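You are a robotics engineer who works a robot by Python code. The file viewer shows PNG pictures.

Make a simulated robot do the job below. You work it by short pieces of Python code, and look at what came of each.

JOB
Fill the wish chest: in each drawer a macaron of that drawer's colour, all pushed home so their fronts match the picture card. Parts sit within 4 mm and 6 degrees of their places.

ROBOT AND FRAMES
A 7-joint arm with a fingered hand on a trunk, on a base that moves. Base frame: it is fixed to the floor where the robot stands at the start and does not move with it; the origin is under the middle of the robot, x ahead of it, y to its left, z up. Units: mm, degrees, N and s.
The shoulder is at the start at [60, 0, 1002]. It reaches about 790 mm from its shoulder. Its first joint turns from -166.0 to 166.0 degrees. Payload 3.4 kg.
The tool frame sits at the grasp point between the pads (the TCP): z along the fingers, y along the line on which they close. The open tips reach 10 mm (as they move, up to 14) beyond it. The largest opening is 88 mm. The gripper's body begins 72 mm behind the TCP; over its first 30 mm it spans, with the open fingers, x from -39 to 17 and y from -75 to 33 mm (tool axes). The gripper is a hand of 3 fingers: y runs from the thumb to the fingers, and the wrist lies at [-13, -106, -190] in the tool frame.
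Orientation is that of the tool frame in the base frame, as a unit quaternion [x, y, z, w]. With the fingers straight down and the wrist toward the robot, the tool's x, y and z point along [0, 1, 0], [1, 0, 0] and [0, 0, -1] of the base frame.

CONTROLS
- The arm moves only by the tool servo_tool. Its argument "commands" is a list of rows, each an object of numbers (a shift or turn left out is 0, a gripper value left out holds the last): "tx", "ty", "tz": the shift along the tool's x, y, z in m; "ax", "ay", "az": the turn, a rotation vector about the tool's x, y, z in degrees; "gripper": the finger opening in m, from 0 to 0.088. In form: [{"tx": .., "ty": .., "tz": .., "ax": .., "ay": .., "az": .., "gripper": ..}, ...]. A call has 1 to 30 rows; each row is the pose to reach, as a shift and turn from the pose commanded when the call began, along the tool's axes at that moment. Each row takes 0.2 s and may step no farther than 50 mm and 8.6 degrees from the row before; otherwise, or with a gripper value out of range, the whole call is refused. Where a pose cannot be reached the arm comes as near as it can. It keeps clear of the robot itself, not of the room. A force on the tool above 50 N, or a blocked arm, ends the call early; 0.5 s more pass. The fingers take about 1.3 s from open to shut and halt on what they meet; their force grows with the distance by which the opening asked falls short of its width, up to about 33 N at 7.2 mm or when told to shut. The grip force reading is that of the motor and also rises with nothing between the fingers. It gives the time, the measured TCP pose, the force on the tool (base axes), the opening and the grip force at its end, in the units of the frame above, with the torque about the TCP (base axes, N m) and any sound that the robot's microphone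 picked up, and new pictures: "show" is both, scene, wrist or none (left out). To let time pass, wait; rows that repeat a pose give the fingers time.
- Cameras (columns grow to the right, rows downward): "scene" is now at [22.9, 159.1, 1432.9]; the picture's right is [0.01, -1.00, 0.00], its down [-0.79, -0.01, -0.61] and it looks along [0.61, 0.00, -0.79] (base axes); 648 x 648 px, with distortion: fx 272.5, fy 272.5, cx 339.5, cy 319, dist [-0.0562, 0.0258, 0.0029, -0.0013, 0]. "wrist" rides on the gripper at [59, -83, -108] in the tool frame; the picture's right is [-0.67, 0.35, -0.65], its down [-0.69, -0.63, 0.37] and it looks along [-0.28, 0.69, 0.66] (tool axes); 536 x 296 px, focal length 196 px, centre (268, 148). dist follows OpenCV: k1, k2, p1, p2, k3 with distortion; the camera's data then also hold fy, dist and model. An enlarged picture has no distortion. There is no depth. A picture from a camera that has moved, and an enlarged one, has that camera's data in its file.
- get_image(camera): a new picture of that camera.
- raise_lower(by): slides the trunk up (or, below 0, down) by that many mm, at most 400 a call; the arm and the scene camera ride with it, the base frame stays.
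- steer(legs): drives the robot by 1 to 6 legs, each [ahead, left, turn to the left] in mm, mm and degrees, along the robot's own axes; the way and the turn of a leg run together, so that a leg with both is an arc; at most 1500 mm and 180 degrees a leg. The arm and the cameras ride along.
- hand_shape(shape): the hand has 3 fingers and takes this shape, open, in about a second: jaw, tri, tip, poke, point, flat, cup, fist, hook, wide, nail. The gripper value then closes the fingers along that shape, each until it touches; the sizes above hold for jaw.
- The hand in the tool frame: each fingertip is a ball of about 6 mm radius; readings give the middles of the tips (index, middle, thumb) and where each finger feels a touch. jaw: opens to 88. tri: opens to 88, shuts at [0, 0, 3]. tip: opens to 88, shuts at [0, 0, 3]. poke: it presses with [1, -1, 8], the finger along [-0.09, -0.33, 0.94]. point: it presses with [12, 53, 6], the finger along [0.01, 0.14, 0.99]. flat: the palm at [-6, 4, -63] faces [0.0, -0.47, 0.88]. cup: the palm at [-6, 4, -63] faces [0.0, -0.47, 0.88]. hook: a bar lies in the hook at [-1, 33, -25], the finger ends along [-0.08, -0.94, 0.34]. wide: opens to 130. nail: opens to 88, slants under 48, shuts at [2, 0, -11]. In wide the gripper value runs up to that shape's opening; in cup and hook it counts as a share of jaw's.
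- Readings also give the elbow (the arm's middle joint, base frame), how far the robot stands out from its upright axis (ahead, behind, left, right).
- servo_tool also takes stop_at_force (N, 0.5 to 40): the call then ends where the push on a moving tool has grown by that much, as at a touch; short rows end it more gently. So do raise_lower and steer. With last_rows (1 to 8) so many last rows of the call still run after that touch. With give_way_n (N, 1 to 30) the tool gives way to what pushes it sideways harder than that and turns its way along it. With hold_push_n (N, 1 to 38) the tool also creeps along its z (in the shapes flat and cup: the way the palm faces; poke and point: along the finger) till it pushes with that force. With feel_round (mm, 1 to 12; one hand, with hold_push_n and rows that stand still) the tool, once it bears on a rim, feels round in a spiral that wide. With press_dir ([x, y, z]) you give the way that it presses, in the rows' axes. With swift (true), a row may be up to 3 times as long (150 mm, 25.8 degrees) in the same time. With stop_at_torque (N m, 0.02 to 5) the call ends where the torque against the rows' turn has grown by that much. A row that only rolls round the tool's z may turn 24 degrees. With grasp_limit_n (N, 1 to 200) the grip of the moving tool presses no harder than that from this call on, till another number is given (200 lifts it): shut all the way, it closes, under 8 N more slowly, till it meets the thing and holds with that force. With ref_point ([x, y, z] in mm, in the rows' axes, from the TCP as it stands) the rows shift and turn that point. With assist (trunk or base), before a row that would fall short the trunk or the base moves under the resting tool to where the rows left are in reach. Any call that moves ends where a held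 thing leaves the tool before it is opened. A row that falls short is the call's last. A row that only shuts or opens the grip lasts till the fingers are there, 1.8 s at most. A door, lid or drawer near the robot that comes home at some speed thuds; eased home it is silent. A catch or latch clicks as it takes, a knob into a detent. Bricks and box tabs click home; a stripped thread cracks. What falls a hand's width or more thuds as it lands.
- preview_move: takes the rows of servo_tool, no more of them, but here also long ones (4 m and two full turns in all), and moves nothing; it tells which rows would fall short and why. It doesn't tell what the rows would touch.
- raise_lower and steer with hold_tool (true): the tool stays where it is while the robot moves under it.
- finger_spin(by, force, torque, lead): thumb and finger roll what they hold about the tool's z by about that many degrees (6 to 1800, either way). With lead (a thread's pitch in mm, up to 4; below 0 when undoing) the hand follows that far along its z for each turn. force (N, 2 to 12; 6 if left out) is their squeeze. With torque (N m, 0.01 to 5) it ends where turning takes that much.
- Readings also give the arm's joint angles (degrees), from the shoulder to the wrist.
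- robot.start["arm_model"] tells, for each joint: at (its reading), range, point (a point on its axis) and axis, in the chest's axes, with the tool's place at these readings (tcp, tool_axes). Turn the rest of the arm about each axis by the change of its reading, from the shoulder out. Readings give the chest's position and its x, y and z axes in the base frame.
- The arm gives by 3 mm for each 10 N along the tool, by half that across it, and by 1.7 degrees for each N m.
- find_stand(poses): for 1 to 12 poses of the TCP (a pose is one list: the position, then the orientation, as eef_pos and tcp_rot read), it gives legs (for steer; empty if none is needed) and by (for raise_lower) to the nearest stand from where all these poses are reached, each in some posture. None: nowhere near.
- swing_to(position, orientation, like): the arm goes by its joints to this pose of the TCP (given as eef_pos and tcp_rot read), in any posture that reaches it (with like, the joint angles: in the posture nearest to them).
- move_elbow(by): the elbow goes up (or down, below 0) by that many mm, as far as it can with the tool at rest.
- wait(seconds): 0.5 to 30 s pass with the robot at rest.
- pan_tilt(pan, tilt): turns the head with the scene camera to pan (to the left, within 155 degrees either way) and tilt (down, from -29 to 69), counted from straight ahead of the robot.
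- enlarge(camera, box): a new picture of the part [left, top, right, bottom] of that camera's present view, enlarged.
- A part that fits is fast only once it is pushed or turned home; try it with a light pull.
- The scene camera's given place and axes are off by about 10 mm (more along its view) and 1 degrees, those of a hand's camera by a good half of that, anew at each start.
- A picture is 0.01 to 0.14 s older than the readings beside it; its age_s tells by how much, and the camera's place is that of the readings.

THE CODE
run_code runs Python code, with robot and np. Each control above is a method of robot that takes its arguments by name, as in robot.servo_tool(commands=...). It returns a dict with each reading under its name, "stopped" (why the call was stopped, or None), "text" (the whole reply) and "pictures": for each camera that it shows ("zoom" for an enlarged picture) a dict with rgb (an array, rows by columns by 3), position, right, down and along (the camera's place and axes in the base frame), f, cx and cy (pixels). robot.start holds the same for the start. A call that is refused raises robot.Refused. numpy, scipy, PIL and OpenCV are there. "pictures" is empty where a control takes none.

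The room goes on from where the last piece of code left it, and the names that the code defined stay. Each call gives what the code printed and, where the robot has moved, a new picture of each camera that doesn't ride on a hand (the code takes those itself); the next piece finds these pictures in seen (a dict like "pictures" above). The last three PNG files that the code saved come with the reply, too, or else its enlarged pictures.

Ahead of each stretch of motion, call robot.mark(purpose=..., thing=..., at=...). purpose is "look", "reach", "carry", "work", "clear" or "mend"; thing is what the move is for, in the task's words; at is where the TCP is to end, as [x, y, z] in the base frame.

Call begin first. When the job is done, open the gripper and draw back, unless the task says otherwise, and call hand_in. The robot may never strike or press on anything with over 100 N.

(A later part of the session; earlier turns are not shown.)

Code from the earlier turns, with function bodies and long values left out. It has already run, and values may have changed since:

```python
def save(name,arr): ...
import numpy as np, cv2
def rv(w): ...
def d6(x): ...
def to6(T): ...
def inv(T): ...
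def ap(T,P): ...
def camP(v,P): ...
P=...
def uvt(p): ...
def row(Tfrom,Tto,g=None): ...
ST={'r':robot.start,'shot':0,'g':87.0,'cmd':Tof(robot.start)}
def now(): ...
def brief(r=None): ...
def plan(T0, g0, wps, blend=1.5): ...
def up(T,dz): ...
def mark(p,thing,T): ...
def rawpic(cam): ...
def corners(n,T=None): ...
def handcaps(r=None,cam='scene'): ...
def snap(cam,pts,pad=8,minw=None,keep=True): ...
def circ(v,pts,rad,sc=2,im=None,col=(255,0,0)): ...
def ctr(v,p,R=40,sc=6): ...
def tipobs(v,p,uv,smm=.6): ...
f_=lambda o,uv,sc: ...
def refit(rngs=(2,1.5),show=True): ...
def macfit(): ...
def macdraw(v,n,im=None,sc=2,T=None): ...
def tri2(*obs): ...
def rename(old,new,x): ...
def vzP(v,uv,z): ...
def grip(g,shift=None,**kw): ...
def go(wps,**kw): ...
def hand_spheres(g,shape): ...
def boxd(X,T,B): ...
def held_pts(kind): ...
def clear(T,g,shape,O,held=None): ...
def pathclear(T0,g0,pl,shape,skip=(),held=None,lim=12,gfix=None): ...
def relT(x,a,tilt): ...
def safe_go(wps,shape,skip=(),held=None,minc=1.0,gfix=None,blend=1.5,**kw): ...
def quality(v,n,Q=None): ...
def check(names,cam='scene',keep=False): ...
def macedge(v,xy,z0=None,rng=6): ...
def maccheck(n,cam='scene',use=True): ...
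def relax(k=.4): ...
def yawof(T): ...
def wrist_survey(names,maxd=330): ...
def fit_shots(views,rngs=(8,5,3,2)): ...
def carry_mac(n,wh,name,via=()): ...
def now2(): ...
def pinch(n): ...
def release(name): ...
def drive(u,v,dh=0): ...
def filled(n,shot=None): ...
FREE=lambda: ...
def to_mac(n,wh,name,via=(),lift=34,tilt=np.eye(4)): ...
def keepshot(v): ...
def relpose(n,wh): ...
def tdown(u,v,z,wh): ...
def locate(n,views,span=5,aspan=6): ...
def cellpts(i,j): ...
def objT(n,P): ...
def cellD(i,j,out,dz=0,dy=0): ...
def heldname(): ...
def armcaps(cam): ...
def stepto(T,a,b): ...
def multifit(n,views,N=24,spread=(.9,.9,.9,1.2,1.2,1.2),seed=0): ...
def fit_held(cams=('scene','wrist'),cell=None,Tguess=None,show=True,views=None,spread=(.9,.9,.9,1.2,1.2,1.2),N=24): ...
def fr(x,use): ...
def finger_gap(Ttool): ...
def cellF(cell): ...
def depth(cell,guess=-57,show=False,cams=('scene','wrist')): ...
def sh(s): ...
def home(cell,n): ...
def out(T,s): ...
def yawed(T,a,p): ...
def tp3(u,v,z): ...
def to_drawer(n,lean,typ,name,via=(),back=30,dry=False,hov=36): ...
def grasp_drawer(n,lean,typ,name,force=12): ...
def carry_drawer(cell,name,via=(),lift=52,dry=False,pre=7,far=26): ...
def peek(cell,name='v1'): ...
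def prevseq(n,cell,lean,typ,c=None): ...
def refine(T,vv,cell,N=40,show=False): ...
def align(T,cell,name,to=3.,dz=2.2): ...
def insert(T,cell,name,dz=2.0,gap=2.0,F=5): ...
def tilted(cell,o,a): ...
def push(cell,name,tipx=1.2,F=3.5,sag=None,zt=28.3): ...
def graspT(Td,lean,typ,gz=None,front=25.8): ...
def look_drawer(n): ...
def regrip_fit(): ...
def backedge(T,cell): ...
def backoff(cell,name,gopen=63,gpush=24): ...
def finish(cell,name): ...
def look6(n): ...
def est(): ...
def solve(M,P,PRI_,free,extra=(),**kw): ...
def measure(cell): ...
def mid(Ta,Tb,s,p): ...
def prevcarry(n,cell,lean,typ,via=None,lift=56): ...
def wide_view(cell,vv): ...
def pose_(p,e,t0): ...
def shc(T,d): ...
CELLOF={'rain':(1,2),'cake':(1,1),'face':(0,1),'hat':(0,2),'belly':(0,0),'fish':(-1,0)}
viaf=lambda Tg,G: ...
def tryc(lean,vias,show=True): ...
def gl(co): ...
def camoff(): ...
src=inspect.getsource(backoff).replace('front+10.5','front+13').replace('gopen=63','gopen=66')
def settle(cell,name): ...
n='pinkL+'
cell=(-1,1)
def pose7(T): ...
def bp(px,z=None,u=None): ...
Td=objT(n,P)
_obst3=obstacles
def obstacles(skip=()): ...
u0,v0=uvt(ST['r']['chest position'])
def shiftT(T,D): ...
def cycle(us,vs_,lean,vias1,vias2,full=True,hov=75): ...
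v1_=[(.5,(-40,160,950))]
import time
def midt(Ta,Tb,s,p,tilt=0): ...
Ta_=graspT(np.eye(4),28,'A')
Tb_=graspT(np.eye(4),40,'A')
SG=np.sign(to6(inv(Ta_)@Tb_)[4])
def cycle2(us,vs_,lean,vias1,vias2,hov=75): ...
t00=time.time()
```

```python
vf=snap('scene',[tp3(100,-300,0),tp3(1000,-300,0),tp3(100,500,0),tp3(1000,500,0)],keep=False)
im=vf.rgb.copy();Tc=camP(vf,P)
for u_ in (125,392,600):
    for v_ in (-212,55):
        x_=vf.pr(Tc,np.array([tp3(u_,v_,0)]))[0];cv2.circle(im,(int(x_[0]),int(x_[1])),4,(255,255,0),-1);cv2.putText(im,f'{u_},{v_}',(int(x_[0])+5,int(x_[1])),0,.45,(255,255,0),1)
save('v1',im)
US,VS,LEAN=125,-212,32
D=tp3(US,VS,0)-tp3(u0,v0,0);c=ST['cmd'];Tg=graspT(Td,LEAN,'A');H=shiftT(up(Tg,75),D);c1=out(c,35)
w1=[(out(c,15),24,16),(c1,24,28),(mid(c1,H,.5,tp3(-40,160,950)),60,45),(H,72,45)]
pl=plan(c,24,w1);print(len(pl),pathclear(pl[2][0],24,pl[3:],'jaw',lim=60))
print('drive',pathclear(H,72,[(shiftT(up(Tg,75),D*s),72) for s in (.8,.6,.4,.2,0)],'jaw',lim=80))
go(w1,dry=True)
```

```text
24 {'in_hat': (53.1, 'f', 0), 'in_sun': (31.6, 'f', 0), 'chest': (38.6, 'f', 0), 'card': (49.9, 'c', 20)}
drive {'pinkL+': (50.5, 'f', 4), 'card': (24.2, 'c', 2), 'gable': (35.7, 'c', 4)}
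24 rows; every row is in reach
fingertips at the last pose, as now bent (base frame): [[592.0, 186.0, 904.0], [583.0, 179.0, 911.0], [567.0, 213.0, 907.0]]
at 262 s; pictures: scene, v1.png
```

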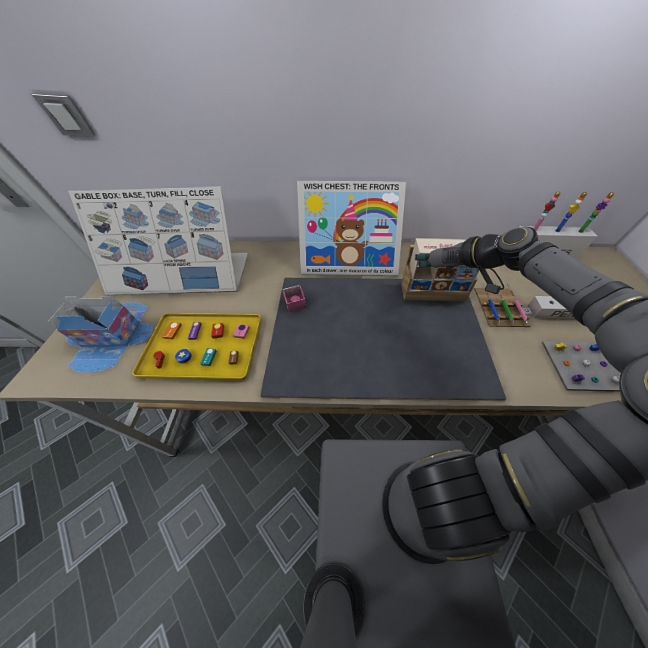

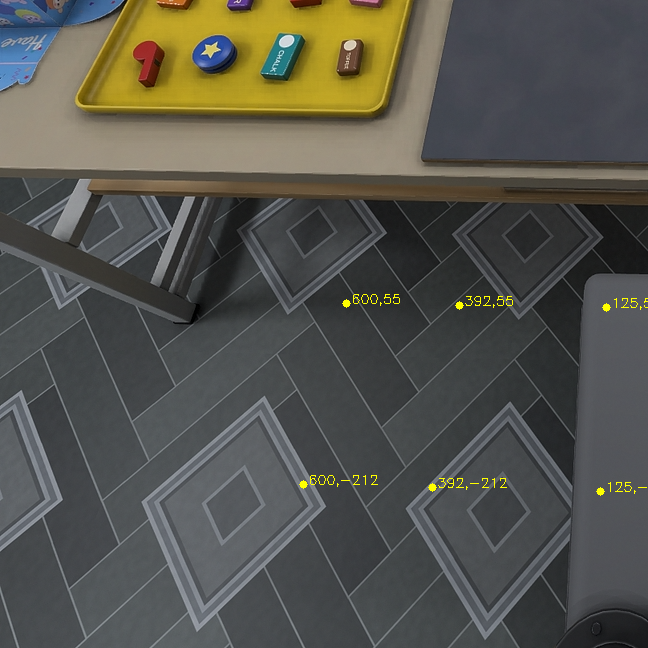

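```python
mark('reach','pink drawer (balloons)',Tg)
go(w1)
print(uvt(now()[:3,3]),now()[2,3],ST['r']['elbow'],uvt(ST['r']['elbow']))
def cycle3(us,vs_,lean,vias2):
    D=tp3(us,vs_,0)-tp3(*uvt(ST['r']['chest position']),0);c=ST['cmd'];Tg=graspT(Td,lean,'A');G=inv(Tg)@Td
    Te=cellD(*cell,26,2.2)@inv(G);L=up(Tg,56)
    p2=[T for T,g in plan(L,0,[(midt(L,Te,s,tp3(*p_),SG*tl),None,45) for s,p_,tl in vias2]+[(Te,None,42)])]
    seq=[shiftT(T,D) for T in [up(Tg,36),Tg,L]+p2+[cellD(*cell,-44,2)@inv(G)]]
    return len(p2),robot.preview_move(commands=[row(c,T) for T in seq])['text'].split('\n')[0][:170]
for us,vs_ in ((125,-212),(110,-220),(140,-220),(140,-205)):
    for v2_ in ([(.6,(20,230,890),0)],[(.5,(-60,200,900),0)]): print(us,vs_,v2_,cycle3(us,vs_,32,v2_))
```

```text
24 rows; err [-0.01  0.84 -1.65 -0.24  0.09 -0.04]  vs tracked [ 1.29 -0.68  1.14 -0.1  -0.22  0.11]
t 266.9 pos [578.9, 199.4, 908.0] F [-0.4, -0.5, 0.4] w 71.5 gf 0.0 q [-22.8, 67.7, 3.3, 27.1, 138.4, -114.3, -103.7] stop None
    fingertips: [[4.9, 41.5, 3.2], [-9.3, 40.8, 4.2], [-0.2, -42.3, 1.6]]
    joints allow a turn about the tool's z of: [0.0, -90.0]
[ 23.57 264.26] 908.0 [351.6, 134.1, 1067.8] [26.75 27.79]
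125 -212 [(0.6, (20, 230, 890), 0)] (23, 'every row is in reach')
125 -212 [(0.5, (-60, 200, 900), 0)] (23, 'every row is in reach')
110 -220 [(0.6, (20, 230, 890), 0)] (23, 'would fall short: row 1, 2, 3 (row 1: joint 5, 6 at its end (1 is at the shoulder); short by 19.0 mm and 0.0 degrees; another posture of the arm reaches the last pose; wi')
110 -220 [(0.5, (-60, 200, 900), 0)] (23, 'would fall short: row 1, 2, 3 (row 1: joint 5, 6 at its end (1 is at the shoulder); short by 19.0 mm and 0.0 degrees; another posture of the arm reaches the last pose; wi')
140 -220 [(0.6, (20, 230, 890), 0)] (23, "would fall short: row 16 (row 16: the arm can't take that pose from this posture; short by 5.0 mm and 2.0 degrees; another posture of the arm reaches the last pose; with ")
140 -220 [(0.5, (-60, 200, 900), 0)] (23, 'every row is in reach')
140 -205 [(0.6, (20, 230, 890), 0)] (23, 'every row is in reach')
140 -205 [(0.5, (-60, 200, 900), 0)] (23, 'every row is in reach')
at 267 s; pictures: scene
```

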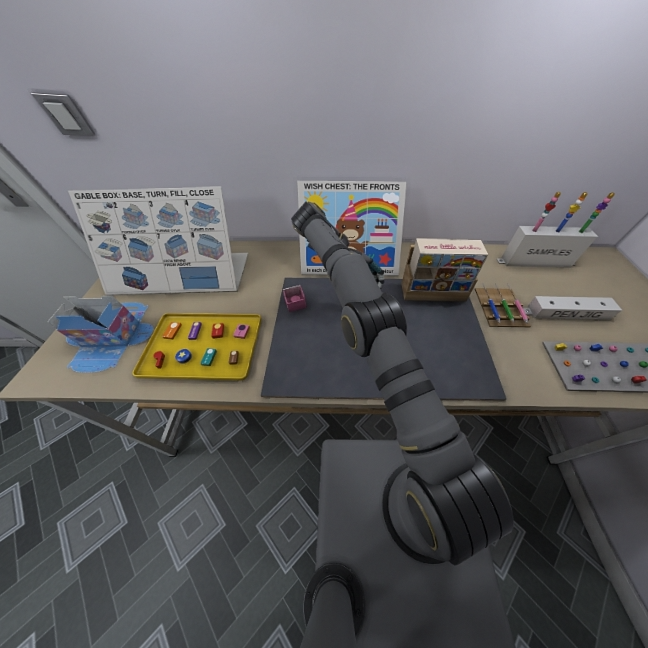

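```python
mark('reach','pink drawer (balloons)',Tg)
r=drive(134,-210)
print(uvt(now()[:3,3]),now()[2,3])
vs_=check(['chest',n])
d,q=look6(n)
```

```text
leg [ 55.39 208.43] -0.11821841714083448
t 268.9 pos [571.2, 415.2, 908.6] F [-0.1, -0.4, -0.6] w 71.5 gf 0.0 q [-22.8, 68.1, 3.3, 26.4, 138.3, -114.6, -104.0] stop None
    fingertips: [[4.9, 41.5, 3.2], [-9.3, 40.8, 4.2], [-0.2, -42.3, 1.6]]
[90.2, 168.9, 16.8] [91.6, 170.5, 1001.1] [[0.958, 0.2869, -0.0002], [-0.2869, 0.958, -0.0011], [-0.0002, 0.0011, 1.0]] [ 136.75 -210.59]
[232.38 319.26] 908.6
chest scene shift [-0.02  0.53 -0.02 -0.28] fit (0.92, 631)
pinkL+ scene shift [-0.6  -0.07 -0.66] fit (0.19, 167)
held [ 2.1   2.11  0.66  0.05  0.06 -0.02] sd [1.2  1.24 1.18 0.2  0.2  0.19] scores [np.float64(0.95), np.float64(0.95), np.float64(0.95), np.float64(0.95), np.float64(0.95)] fit [('w', (1.0, 239), (0, 0))]
   shots [('wrist', array([ 0.03,  0.01,  0.14,  0.  ,  0.01, -0.  ]))]
seen at [ 2.23  2.22  0.68  0.03  0.03 -0.01] (1.0, 239)
at 269 s; pictures: scene, v1.png
```

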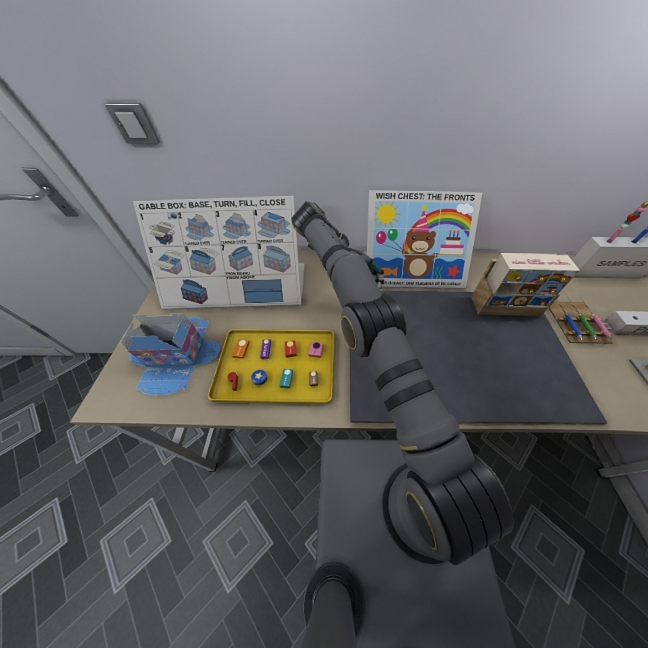

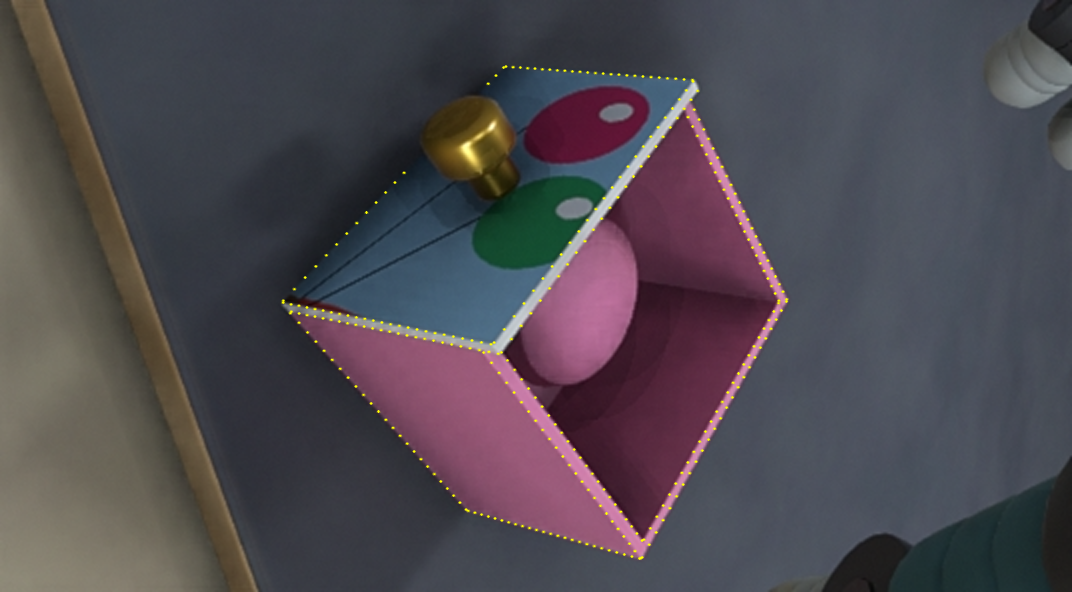

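```python
Tseen=objT(heldname(),P);Trel=est()@inv(now2())@Tseen;Told=objT(n,P).copy();x_=to6(inv(Told)@Trel);print('relative to the hand',x_)
off=Told[:3,:3]@np.array([x_[0],x_[1],0])*.75
P['d_'+n]=P['d_'+n]+[off[0],off[1],0];Td=objT(n,P);print(to6(inv(Told)@Td))
P['chest']=P['chest']+[0,.4,0,-.25,0,0]
for n_,c_ in CELLOF.items(): home(c_,n_)
us,vs_=uvt(ST['r']['chest position'])
for v2_ in ([],[(.6,(20,230,890),0)],[(.5,(-60,200,900),0)],[(.55,(-20,215,900),0)],[(.5,(20,240,900),0)]):
    print(v2_,cycle3(us,vs_,32,v2_))
    Tg=graspT(Td,32,'A');G=inv(Tg)@Td;Te=cellD(*cell,26,2.2)@inv(G);L=up(Tg,56)
    pl=plan(Tg,0,[(L,None,26)]+[(midt(L,Te,s,tp3(*p_)),None,45) for s,p_,tl in v2_]+[(Te,None,42)])
    print('    ',pathclear(Tg,52,pl,'jaw',skip=['table',n],held=('dr',G),gfix=52,lim=40))
print(uvt(Te[:3,3]),Te[2,3])
```

```text
relative to the hand [ 1.93  1.1  -0.33  0.06 -0.06  0.05]
[ 1.45  0.82 -0.    0.    0.    0.  ]
[] (22, "would fall short: row 16, 17, 18, 19, 20, 21, 22, 23, 24, 25, 26 (row 16: the arm can't take that pose from this posture; short by 15.0 mm and 6.0 degrees; another postur")
     {'in_face': (27.4, 'o', 24), 'in_hat': (28.7, 'o', 24), 'in_belly': (29.0, 'o', 24), 'in_fish': (20.4, 'o', 22), 'in_sun': (21.4, 'o', 23), 'chest': (13.8, 'o', 21), 'card': (38.0, 'h', 0), 'gable': (23.4, 'c', 0)}
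[(0.6, (20, 230, 890), 0)] (22, 'every row is in reach')
     {'in_face': (27.4, 'o', 24), 'in_hat': (28.7, 'o', 24), 'in_belly': (29.0, 'o', 24), 'in_fish': (23.3, 'o', 23), 'in_sun': (21.8, 'o', 24), 'chest': (23.3, 'o', 22), 'card': (38.0, 'h', 0), 'gable': (23.4, 'c', 0)}
[(0.5, (-60, 200, 900), 0)] (22, 'every row is in reach')
     {'in_face': (27.4, 'o', 24), 'in_hat': (28.7, 'o', 24), 'in_belly': (29.0, 'o', 24), 'in_fish': (25.3, 'o', 23), 'in_sun': (21.8, 'o', 24), 'chest': (26.0, 'o', 24), 'card': (38.0, 'h', 0), 'gable': (23.4, 'c', 0)}
[(0.55, (-20, 215, 900), 0)] (22, 'every row is in reach')
     {'in_face': (27.4, 'o', 24), 'in_hat': (28.7, 'o', 24), 'in_belly': (29.0, 'o', 24), 'in_fish': (24.8, 'o', 23), 'in_sun': (21.8, 'o', 24), 'chest': (25.0, 'o', 22), 'card': (38.0, 'h', 0), 'gable': (23.4, 'c', 0)}
[(0.5, (20, 240, 900), 0)] (22, 'every row is in reach')
     {'in_face': (27.4, 'o', 24), 'in_hat': (28.7, 'o', 24), 'in_belly': (29.0, 'o', 24), 'in_fish': (23.6, 'o', 22), 'in_sun': (21.8, 'o', 24), 'chest': (20.5, 'o', 22), 'card': (38.0, 'h', 0), 'gable': (23.4, 'c', 0)}
[-145.71  237.17] 924.6904855654941
at 269 s; pictures: scene
```

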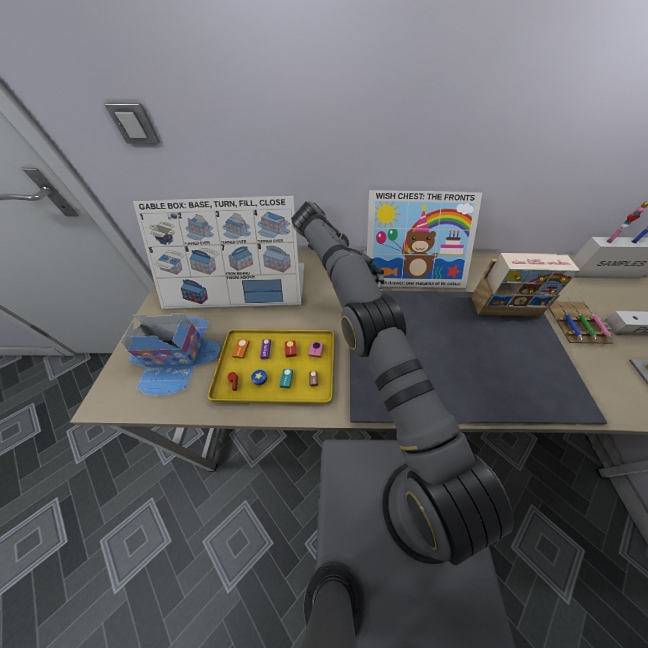

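```python
grasp_drawer(n,32,'A','balloon drawer')
regrip_fit();relax(.6)
print('tips on drawer',ap(inv(ST['G']),ST['r']['fingertips']).round(1))
c=ST['cmd'];G=ST['G'];Te=cellD(*cell,26,2.2)@inv(G)
for s_,p_ in ((.55,(-20,215,900)),(.6,(20,230,890)),(.5,(-60,200,900))):
    via=[mid(up(c,50),Te,s_,tp3(*p_))]
    w=[(up(c,8),None,8),(up(c,50),None,26),(via[0],None,45),(Te,None,42),(cellD(*cell,7,2.2)@inv(G),None,11)]
    pl=plan(c,0,w);print(s_,p_,len(pl),robot.preview_move(commands=[row(c,T) for T,g in pl]+[row(c,cellD(*cell,-46,2)@inv(G))])['text'].split('\n')[0][:200])
```

```text
{'pinkL+': (5.6, 'f', 5)}
err [-1.21  0.15 -0.01  0.14 -0.16  0.15]
t 272.1 pos [572.3, 406.7, 835.3] F [0.8, 0.6, 0.5] w 49.8 gf 11.7 q [-20.8, 69.1, 5.5, 38.3, 138.8, -104.4, -95.7] stop None
    mean force: [0.3, 0.03, 0.14]
    fingertips: [[4.9, 28.9, 4.5], [-8.8, 30.1, 2.7], [-0.6, -32.1, 3.2]]
    touch: [[5.2, 25.5, 3.8], [-9.3, 24.6, 2.8], [-0.3, -27.9, 2.4]]
    joints allow a turn about the tool's z of: [0.0, -90.0]
held [ 0.02 -0.22 -0.38  0.15 -0.06  0.07] sd [1.14 1.18 1.18 0.29 0.25 0.22] scores [np.float64(0.87), np.float64(0.86), np.float64(0.86), np.float64(0.86), np.float64(0.8)] fit [('w', (0.96, 112), (0, 0))]
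   shots [('wrist', array([ 0.01,  0.01, -0.01, -0.  ,  0.  , -0.  ]))]
drawer in tool [-1.49 -0.86  0.92 -0.12  0.35 -0.37] (0.96, 112)
tips on drawer [[ 23.3 -29.9  19.4]
 [ 12.7 -31.   28.3]
 [ 19.8  31.2  23.3]]
0.55 (-20, 215, 900) 27 every row is in reach
0.6 (20, 230, 890) 27 would fall short: row 16 (row 16: the arm can't take that pose from this posture; short by 15.0 mm and 6.0 degrees; another posture of the arm reaches the last pose; with assist the robot looks for a 
0.5 (-60, 200, 900) 27 every row is in reach
at 272 s; pictures: scene, v1.png
```

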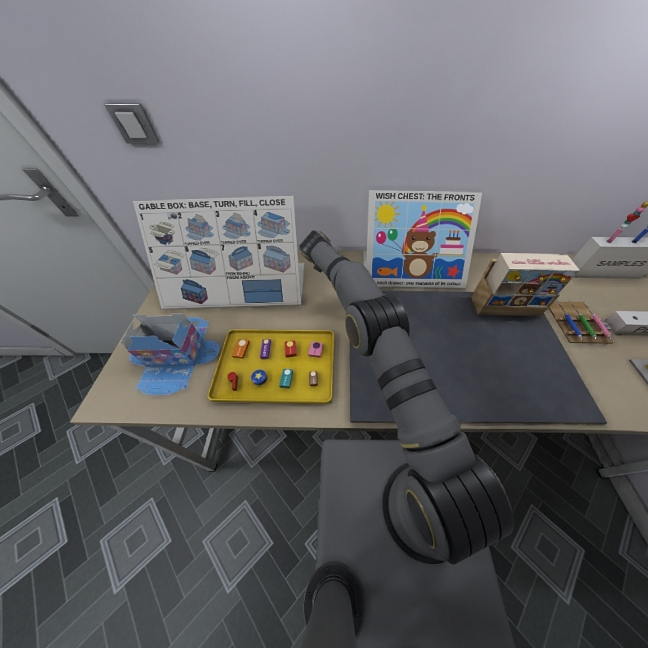

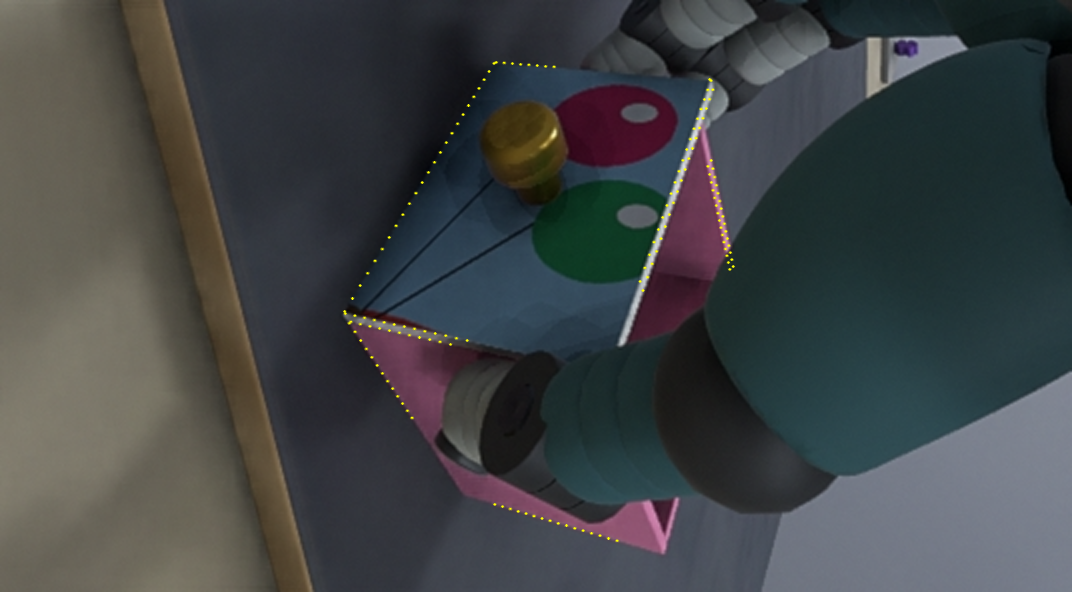

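```python
def tc(s_,p_):
    via=mid(up(c,50),Te,s_,tp3(*p_))
    w=[(up(c,8),None,8),(up(c,50),None,26),(via,None,45),(Te,None,42),(cellD(*cell,7,2.2)@inv(G),None,11)]
    pl=plan(c,0,w)
    if len(pl)>29: return 'L'
    t=robot.preview_move(commands=[row(c,T) for T,g in pl]+[row(c,cellD(*cell,-46,2)@inv(G))])['text']
    return 'ok' if 'every row' in t else ('j'+t.split('joint ')[1][0] if 'joint ' in t.split('\n')[0][:150] else 'sg')
for z_ in (885,905,930):
    print('z',z_)
    for v_ in (240,215,190,165):
        print('  v',v_,[(u_,tc(.52,(u_,v_,z_))) for u_ in (20,-20,-50,-80)])
```

```text
z 885
  v 240 [(20, 'sg'), (-20, 'ok'), (-50, 'ok'), (-80, 'ok')]
  v 215 [(20, 'ok'), (-20, 'sg'), (-50, 'sg'), (-80, 'ok')]
  v 190 [(20, 'ok'), (-20, 'ok'), (-50, 'ok'), (-80, 'sg')]
  v 165 [(20, 'j4'), (-20, 'j4'), (-50, 'ok'), (-80, 'ok')]
z 905
  v 240 [(20, 'ok'), (-20, 'sg'), (-50, 'ok'), (-80, 'ok')]
  v 215 [(20, 'ok'), (-20, 'ok'), (-50, 'ok'), (-80, 'sg')]
  v 190 [(20, 'ok'), (-20, 'ok'), (-50, 'ok'), (-80, 'ok')]
  v 165 [(20, 'j4'), (-20, 'j4'), (-50, 'ok'), (-80, 'ok')]
z 930
  v 240 [(20, 'j7'), (-20, 'j7'), (-50, 'j7'), (-80, 'j7')]
  v 215 [(20, 'j7'), (-20, 'j7'), (-50, 'j7'), (-80, 'j7')]
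  v 190 [(20, 'j7'), (-20, 'j7'), (-50, 'j7'), (-80, 'j7')]
  v 165 [(20, 'j4'), (-20, 'j7'), (-50, 'j7'), (-80, 'j7')]
at 272 s; pictures: scene
```

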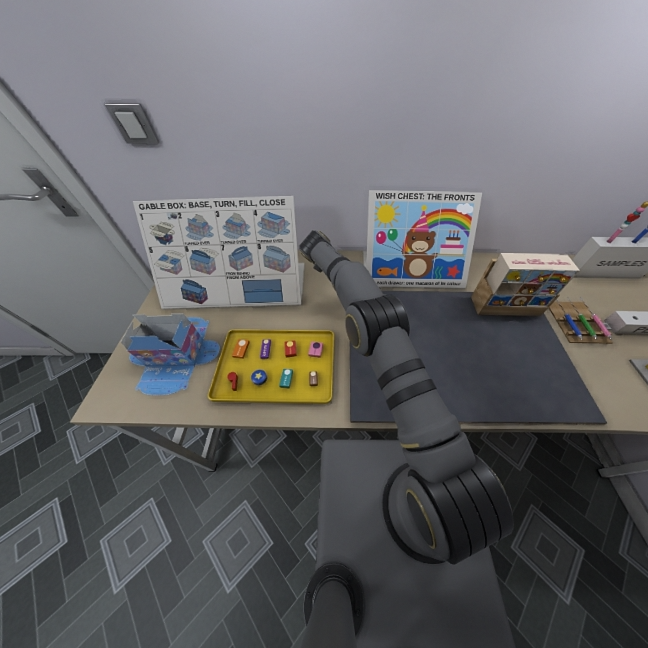

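```python
def wcarry(s_,p_,tl=0,lift=40,s2=None):
    vs2=[(midt(up(c,lift),Te,s_,tp3(*p_),SG*tl),None,45)]
    if s2: vs2.append((midt(up(c,lift),Te,s2[0],tp3(*s2[1]),SG*s2[2]),None,45))
    return [(up(c,8),None,8),(up(c,lift),None,26)]+vs2+[(Te,None,42),(cellD(*cell,7,2.2)@inv(G),None,11)]
def tw(w):
    pl=plan(c,0,w)
    if len(pl)>29: return 'L'
    t=robot.preview_move(commands=[row(c,T) for T,g in pl]+[row(c,cellD(*cell,-46,2)@inv(G))])['text'];t=t.split('\n')[0]
    return 'ok' if 'every row' in t else ('j'+t.split('joint ')[1][0] if 'joint ' in t[:150] else 'sg')+'@'+t.split('row ')[1][:2]
for z_,tl in ((868,0),(880,6),(890,8),(890,12)):
    print('z',z_,'tilt',tl)
    for v_ in (240,215,190):
        print('  v',v_,[(u_,tw(wcarry(.56,(u_,v_,z_),tl))) for u_ in (20,-10,-40,-70)])
```

```text
z 868 tilt 0
  v 240 [(20, 'ok'), (-10, 'ok'), (-40, 'ok'), (-70, 'ok')]
  v 215 [(20, 'ok'), (-10, 'ok'), (-40, 'ok'), (-70, 'ok')]
  v 190 [(20, 'j4@14'), (-10, 'ok'), (-40, 'ok'), (-70, 'ok')]
z 880 tilt 6
  v 240 [(20, 'ok'), (-10, 'ok'), (-40, 'ok'), (-70, 'ok')]
  v 215 [(20, 'ok'), (-10, 'ok'), (-40, 'ok'), (-70, 'ok')]
  v 190 [(20, 'j4@14'), (-10, 'j4@14'), (-40, 'ok'), (-70, 'ok')]
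z 890 tilt 8
  v 240 [(20, 'ok'), (-10, 'ok'), (-40, 'ok'), (-70, 'ok')]
  v 215 [(20, 'ok'), (-10, 'ok'), (-40, 'ok'), (-70, 'ok')]
  v 190 [(20, 'j4@14'), (-10, 'j4@14'), (-40, 'ok'), (-70, 'ok')]
z 890 tilt 12
  v 240 [(20, 'ok'), (-10, 'ok'), (-40, 'ok'), (-70, 'ok')]
  v 215 [(20, 'ok'), (-10, 'ok'), (-40, 'ok'), (-70, 'ok')]
  v 190 [(20, 'j4@14'), (-10, 'j4@14'), (-40, 'j4@15'), (-70, 'ok')]
at 272 s; pictures: scene
```

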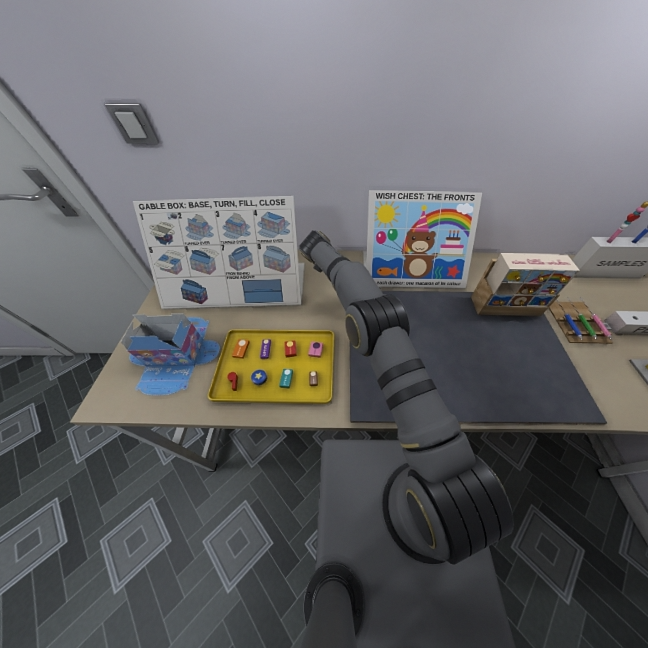

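```python
w=wcarry(.56,(-30,222,872),3);print(tw(w));pl=plan(c,0,w)
cl=pathclear(pl[2][0],52,pl[3:],'jaw',held=('dr',G),gfix=52,lim=40);print(len(pl),cl)
assert tw(w)=='ok' and all(v_[0]>5 for v_ in cl.values())
mark('carry','balloon drawer',w[-1][0]);go(w)
T,vv=measure(cell)
```

```text
ok
26 {'in_face': (9.9, 'o', 22), 'in_hat': (11.3, 'o', 22), 'in_belly': (12.1, 'o', 22), 'in_fish': (11.2, 'o', 22), 'in_sun': (10.4, 'o', 22), 'chest': (7.0, 'o', 22), 'table': (36.1, 'o', 0), 'gable': (36.4, 'c', 0)}
26 rows; err [ 1.41 -0.08 -0.28  0.16  0.   -0.09]  vs tracked [-0.97 -0.47  0.95 -0.08 -0.04  0.16]
t 278.1 pos [622.5, 36.2, 925.2] F [-1.1, -0.7, 0.1] w 44.6 gf 12.0 q [46.2, 42.0, -6.9, 69.5, -130.1, -88.1, 16.6] stop None
    fingertips: [[5.6, 27.7, 4.1], [-8.6, 28.0, 3.3], [0.9, -31.0, 2.8]]
    touch: [[6.2, 24.7, 4.3], [-9.3, 24.7, 3.3], [1.1, -26.9, 2.8]]
    joints allow a turn about the tool's z of: [150.0, -190.0]
held [ 2.96 -0.58  0.96 -0.69 -1.64  0.03] sd [0.12 0.09 0.11 0.15 0.17 0.13] scores [np.float64(0.77), np.float64(0.72), np.float64(0.71), np.float64(0.62), np.float64(0.58)] fit [('s', (0.88, 98), (0.82, 268)), ('w', (0.85, 111), (0.99, 91)), ('w', (0.88, 84), (0.93, 145))]
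   shots [('scene', array([-0.04, -0.07, -0.4 ,  0.02, -0.01,  0.06])), ('wrist', array([ 0.41,  0.44, -0.5 ,  0.14, -0.02,  0.1 ]))]
   in cell frame [ 9.1  -0.28  2.91 -0.82 -1.61 -0.06] back edge y,z [0.01 2.15]
held [ 0.12 -0.02 -0.04  0.02 -0.17 -0.11] sd [0.12 0.09 0.11 0.15 0.17 0.13] scores [np.float64(0.77), np.float64(0.77), np.float64(0.77), np.float64(0.77), np.float64(0.75)] fit [('s', (0.89, 97), (0.81, 268)), ('w', (0.8, 111), (0.96, 91)), ('w', (0.86, 84), (0.92, 144))]
   shots [('scene', array([-0.08,  0.06, -0.41,  0.04, -0.01,  0.07])), ('wrist', array([ 0.37,  0.01, -0.96,  0.08,  0.04,  0.1 ]))]
   in cell frame [ 9.22 -0.3   2.88 -0.8  -1.78 -0.17] back edge y,z [0.03 2.03]
at 278 s; pictures: scene, v1.png
```

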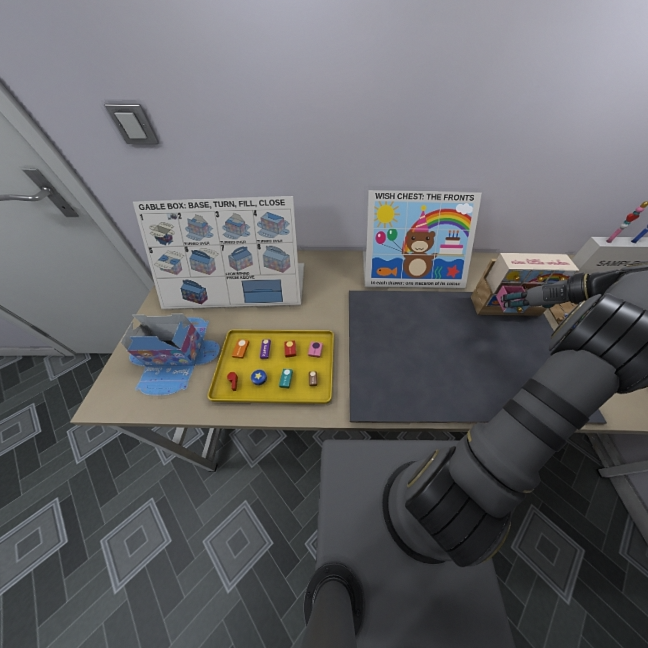

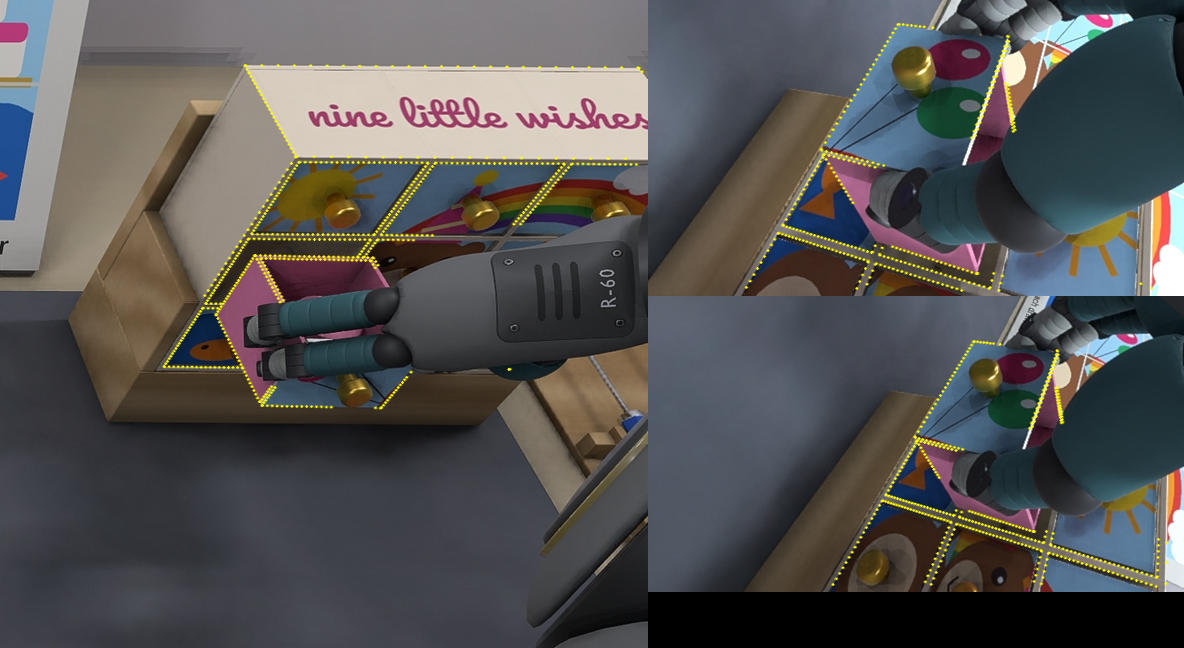

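```python
ok=insert(T,cell,'balloon drawer',gap=1.2);print(ok)
peek(cell,'v1')
```

```text
insert to -28.5
{'in_face': (11.1, 'f', 0), 'chest': (1.7, 'f', 0)}
t 280.5 pos [656.4, 47.4, 924.1] F [1.9, -0.2, 0.2] w 44.6 gf 12.1 q [44.2, 47.1, -6.2, 61.4, -128.5, -86.7, 19.0] stop None
    fingertips: [[5.6, 27.7, 4.1], [-8.6, 28.0, 3.3], [0.9, -31.0, 2.8]]
    touch: [[5.5, 24.9, 4.1], [-8.9, 24.7, 3.2], [1.2, -27.3, 3.6]]
    joints allow a turn about the tool's z of: [150.0, -200.0]
drawer by the readings [-28.01  -0.52   2.54   0.15   0.28  -0.03]
True
at 281 s; pictures: scene, v1.png
```

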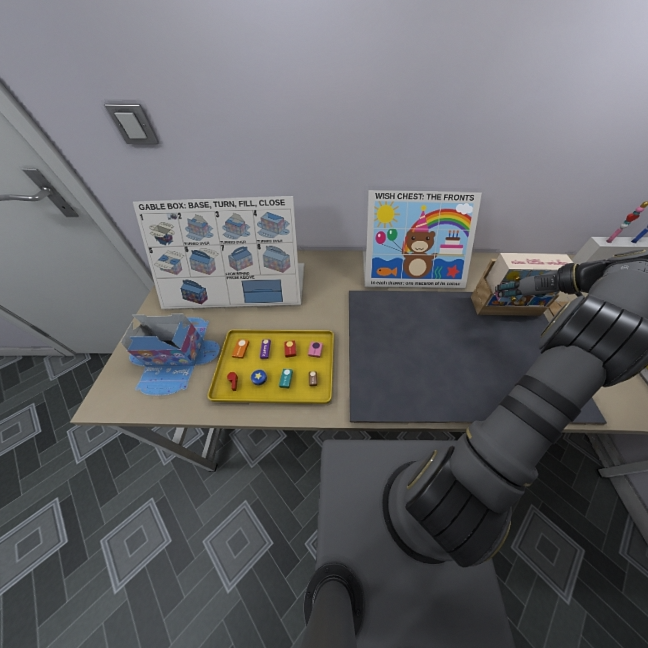

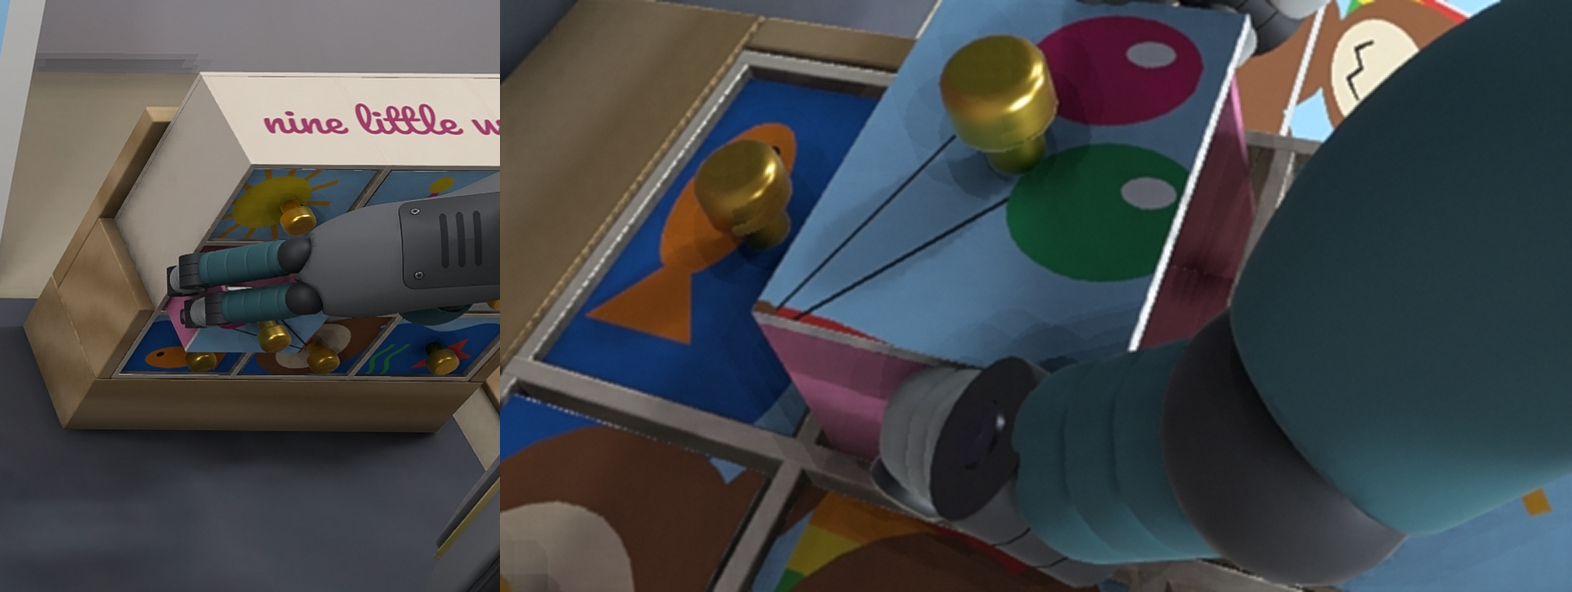

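```python
exec(src.replace('front+13','front+15.5').replace('gopen=66','gopen=64'),globals())
q,X=settle(cell,'balloon drawer')
```

```text
front 28.0 tip 9.4 back by 34.1 dy 0.8
{'in_face': (6.2, 'f', 0), 'chest': (2.6, 'f', 0)}
t 284.1 pos [624.9, 35.6, 923.7] F [-0.6, 0.3, 0.3] w 23.0 gf 0.1 q [45.9, 41.5, -7.3, 71.0, -128.8, -86.3, 13.9] stop None
    fingertips: [[5.0, 17.3, 3.6], [-9.5, 18.1, 3.2], [0.6, -17.4, 3.6]]
    joints allow a turn about the tool's z of: [150.0, -190.0]
tips in cell frame [ 54.33 -16.38  20.06  42.57 -17.22  28.56  50.89  18.31  22.97]
held [-3.4   0.19 -0.21 -0.17 -0.38 -0.56] sd [0.17 0.18 0.15 0.2  0.3  0.22] scores [np.float64(0.33), np.float64(0.33), np.float64(0.33), np.float64(0.33), np.float64(0.32)] fit [('s', (0.38, 72), (0.85, 271)), ('w', (0.34, 86), (0.73, 187)), ('w', (0.35, 55), (0.72, 172))]
   shots [('scene', array([ 0.15, -0.07, -0.11,  0.03, -0.01,  0.07])), ('wrist', array([ 0.57,  1.18, -0.02,  0.47,  0.15,  0.51]))]
   in cell frame [-31.39   0.19   0.52  -0.22   8.92  -0.55] back edge y,z [0.51 4.47]
held [-0.32  0.67  0.02  0.1  -0.16 -0.48] sd [0.14 0.14 0.11 0.12 0.2  0.18] scores [np.float64(0.87), np.float64(0.87), np.float64(0.87), np.float64(0.87), np.float64(0.86)] fit [('s', (0.95, 76), (0.85, 271)), ('w', (0.93, 82), (0.94, 181)), ('w', (0.93, 54), (0.92, 170))]
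   shots [('scene', array([ 0.2 , -0.1 , -0.04,  0.03, -0.01,  0.07])), ('wrist', array([ 0.87, -0.43,  0.62,  0.11, -0.07,  0.19]))]
   in cell frame [-28.33   0.67   0.02   0.1   -0.16  -0.48] back edge y,z [ 0.87 -0.05]
best 0.93 [-28.33   0.67   0.02   0.1   -0.16  -0.48]
at 284 s; pictures: scene, v1.png
```

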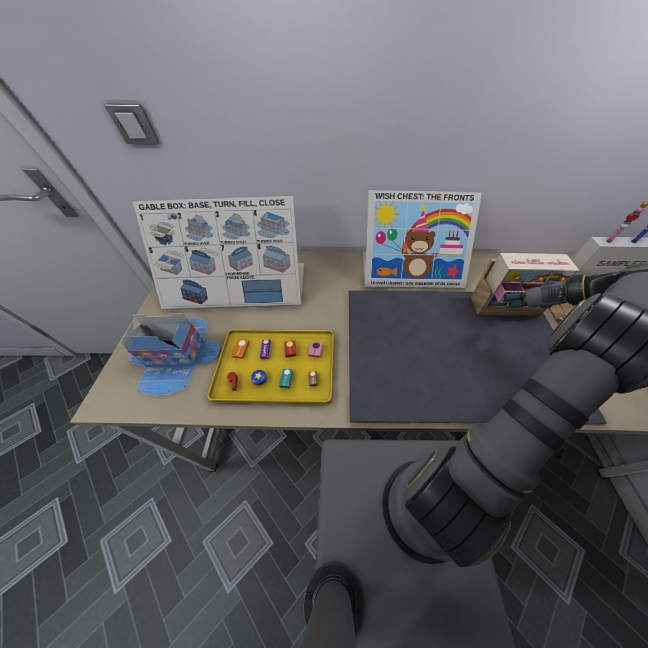

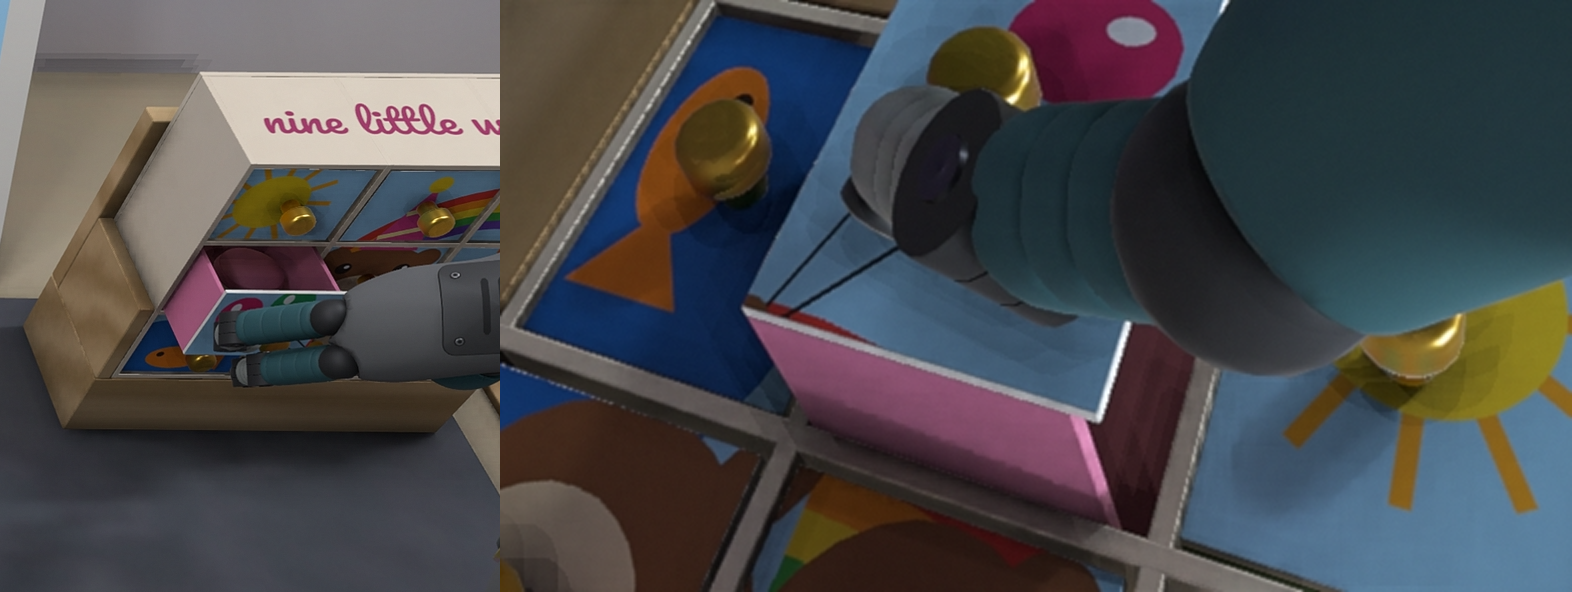

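```python
push(cell,'balloon drawer',tipx=1.6,F=2.8,zt=27.8)
peek(cell,'v1')
```

```text
{'in_sun': (9.2, 'f', 0), 'chest': (3.7, 'f', 0)}
t 286.8 pos [662.8, 48.2, 923.1] F [-2.5, -0.5, -0.7] w 22.2 gf 0.1 q [43.5, 48.5, -6.8, 59.3, -127.8, -87.0, 19.8] stop None
    fingertips: [[4.7, 17.9, 3.7], [-9.5, 18.1, 3.2], [0.0, -18.6, 3.1]]
    touch: [-, [-13.1, 15.9, 10.6], -]
    joints allow a turn about the tool's z of: [150.0, -200.0]
tips in cell frame [ 14.07 -18.19  19.58   2.62 -18.43  28.    10.73  18.29  23.18] push 2.53848806002039
at 287 s; pictures: scene, v1.png
```

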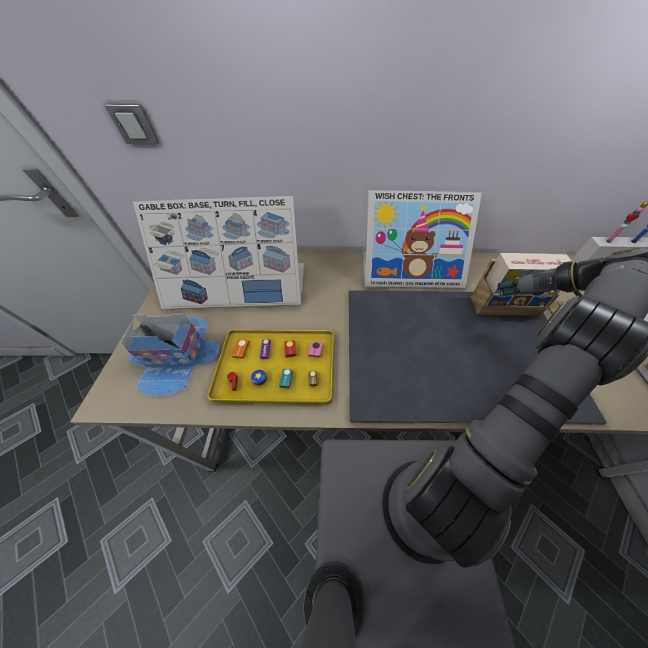

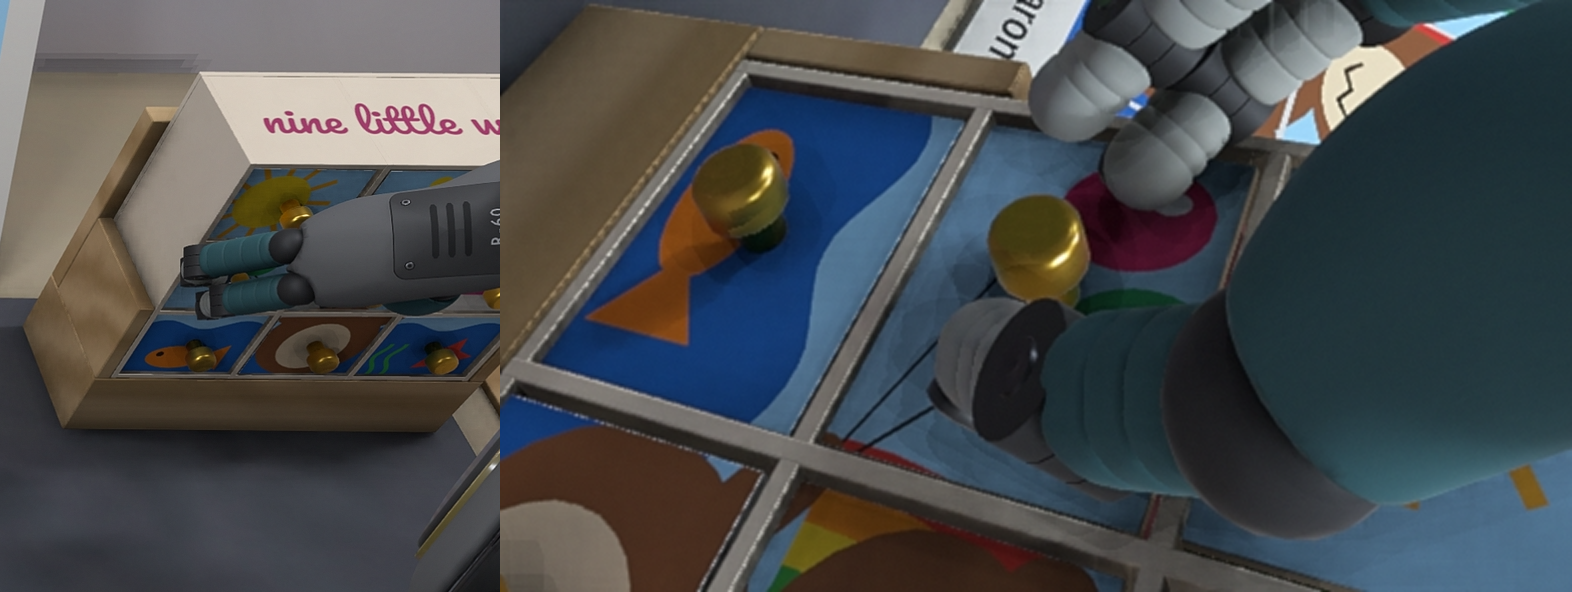

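```python
home(cell,'balloons');CELLOF['balloons']=cell
c=ST['cmd'];w=[(out(c,15),24,16),(out(c,35),28,28),(out(c,135),80,40)]
pl=plan(c,24,w);print(len(pl),pathclear(pl[1][0],24,pl[2:],'jaw',lim=40))
mark('clear','wish chest',w[-1][0]);go(w)
vs=snap('scene',corners('chest'),keep=False,pad=6)
vw=snap('wrist',np.r_[cellpts(-1,0),cellpts(1,2),cellpts(-1,2),cellpts(1,0)],keep=False,pad=6)
vc=snap('scene',[tp3(214,425,803),tp3(-90,425,803),tp3(214,571,1045),tp3(-90,571,1045)],keep=False,pad=6)
save('v1',np.hstack([vc.rgb,vs.rgb]))
ow=robot.get_image(camera='wrist')['pictures']['wrist']['rgb']
save('v2',cv2.resize(vw.rgb if vw is not None else ow,None,fx=2.5,fy=2.5,interpolation=cv2.INTER_CUBIC))
```

```text
7 {'in_face': (35.4, 'f', 0), 'in_sun': (32.2, 'f', 0), 'in_balloons': (18.7, 'f', 0), 'chest': (28.7, 'f', 0)}
7 rows; err [-0.77 -2.9   1.73  0.01 -0.21 -0.11]  vs tracked [ 0.33 -2.59 -2.29  0.11 -0.2   0.07]
t 288.8 pos [533.8, 6.3, 924.5] F [-0.1, -0.8, -0.2] w 79.1 gf 0.0 q [52.5, 29.7, -9.9, 89.9, -132.4, -87.8, 2.3] stop None
    fingertips: [[4.7, 44.9, 4.4], [-9.0, 45.3, 4.1], [0.8, -46.5, 2.7]]
    joints allow a turn about the tool's z of: [160.0, -180.0]
at 289 s; pictures: scene, v1.png, v2.png
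```

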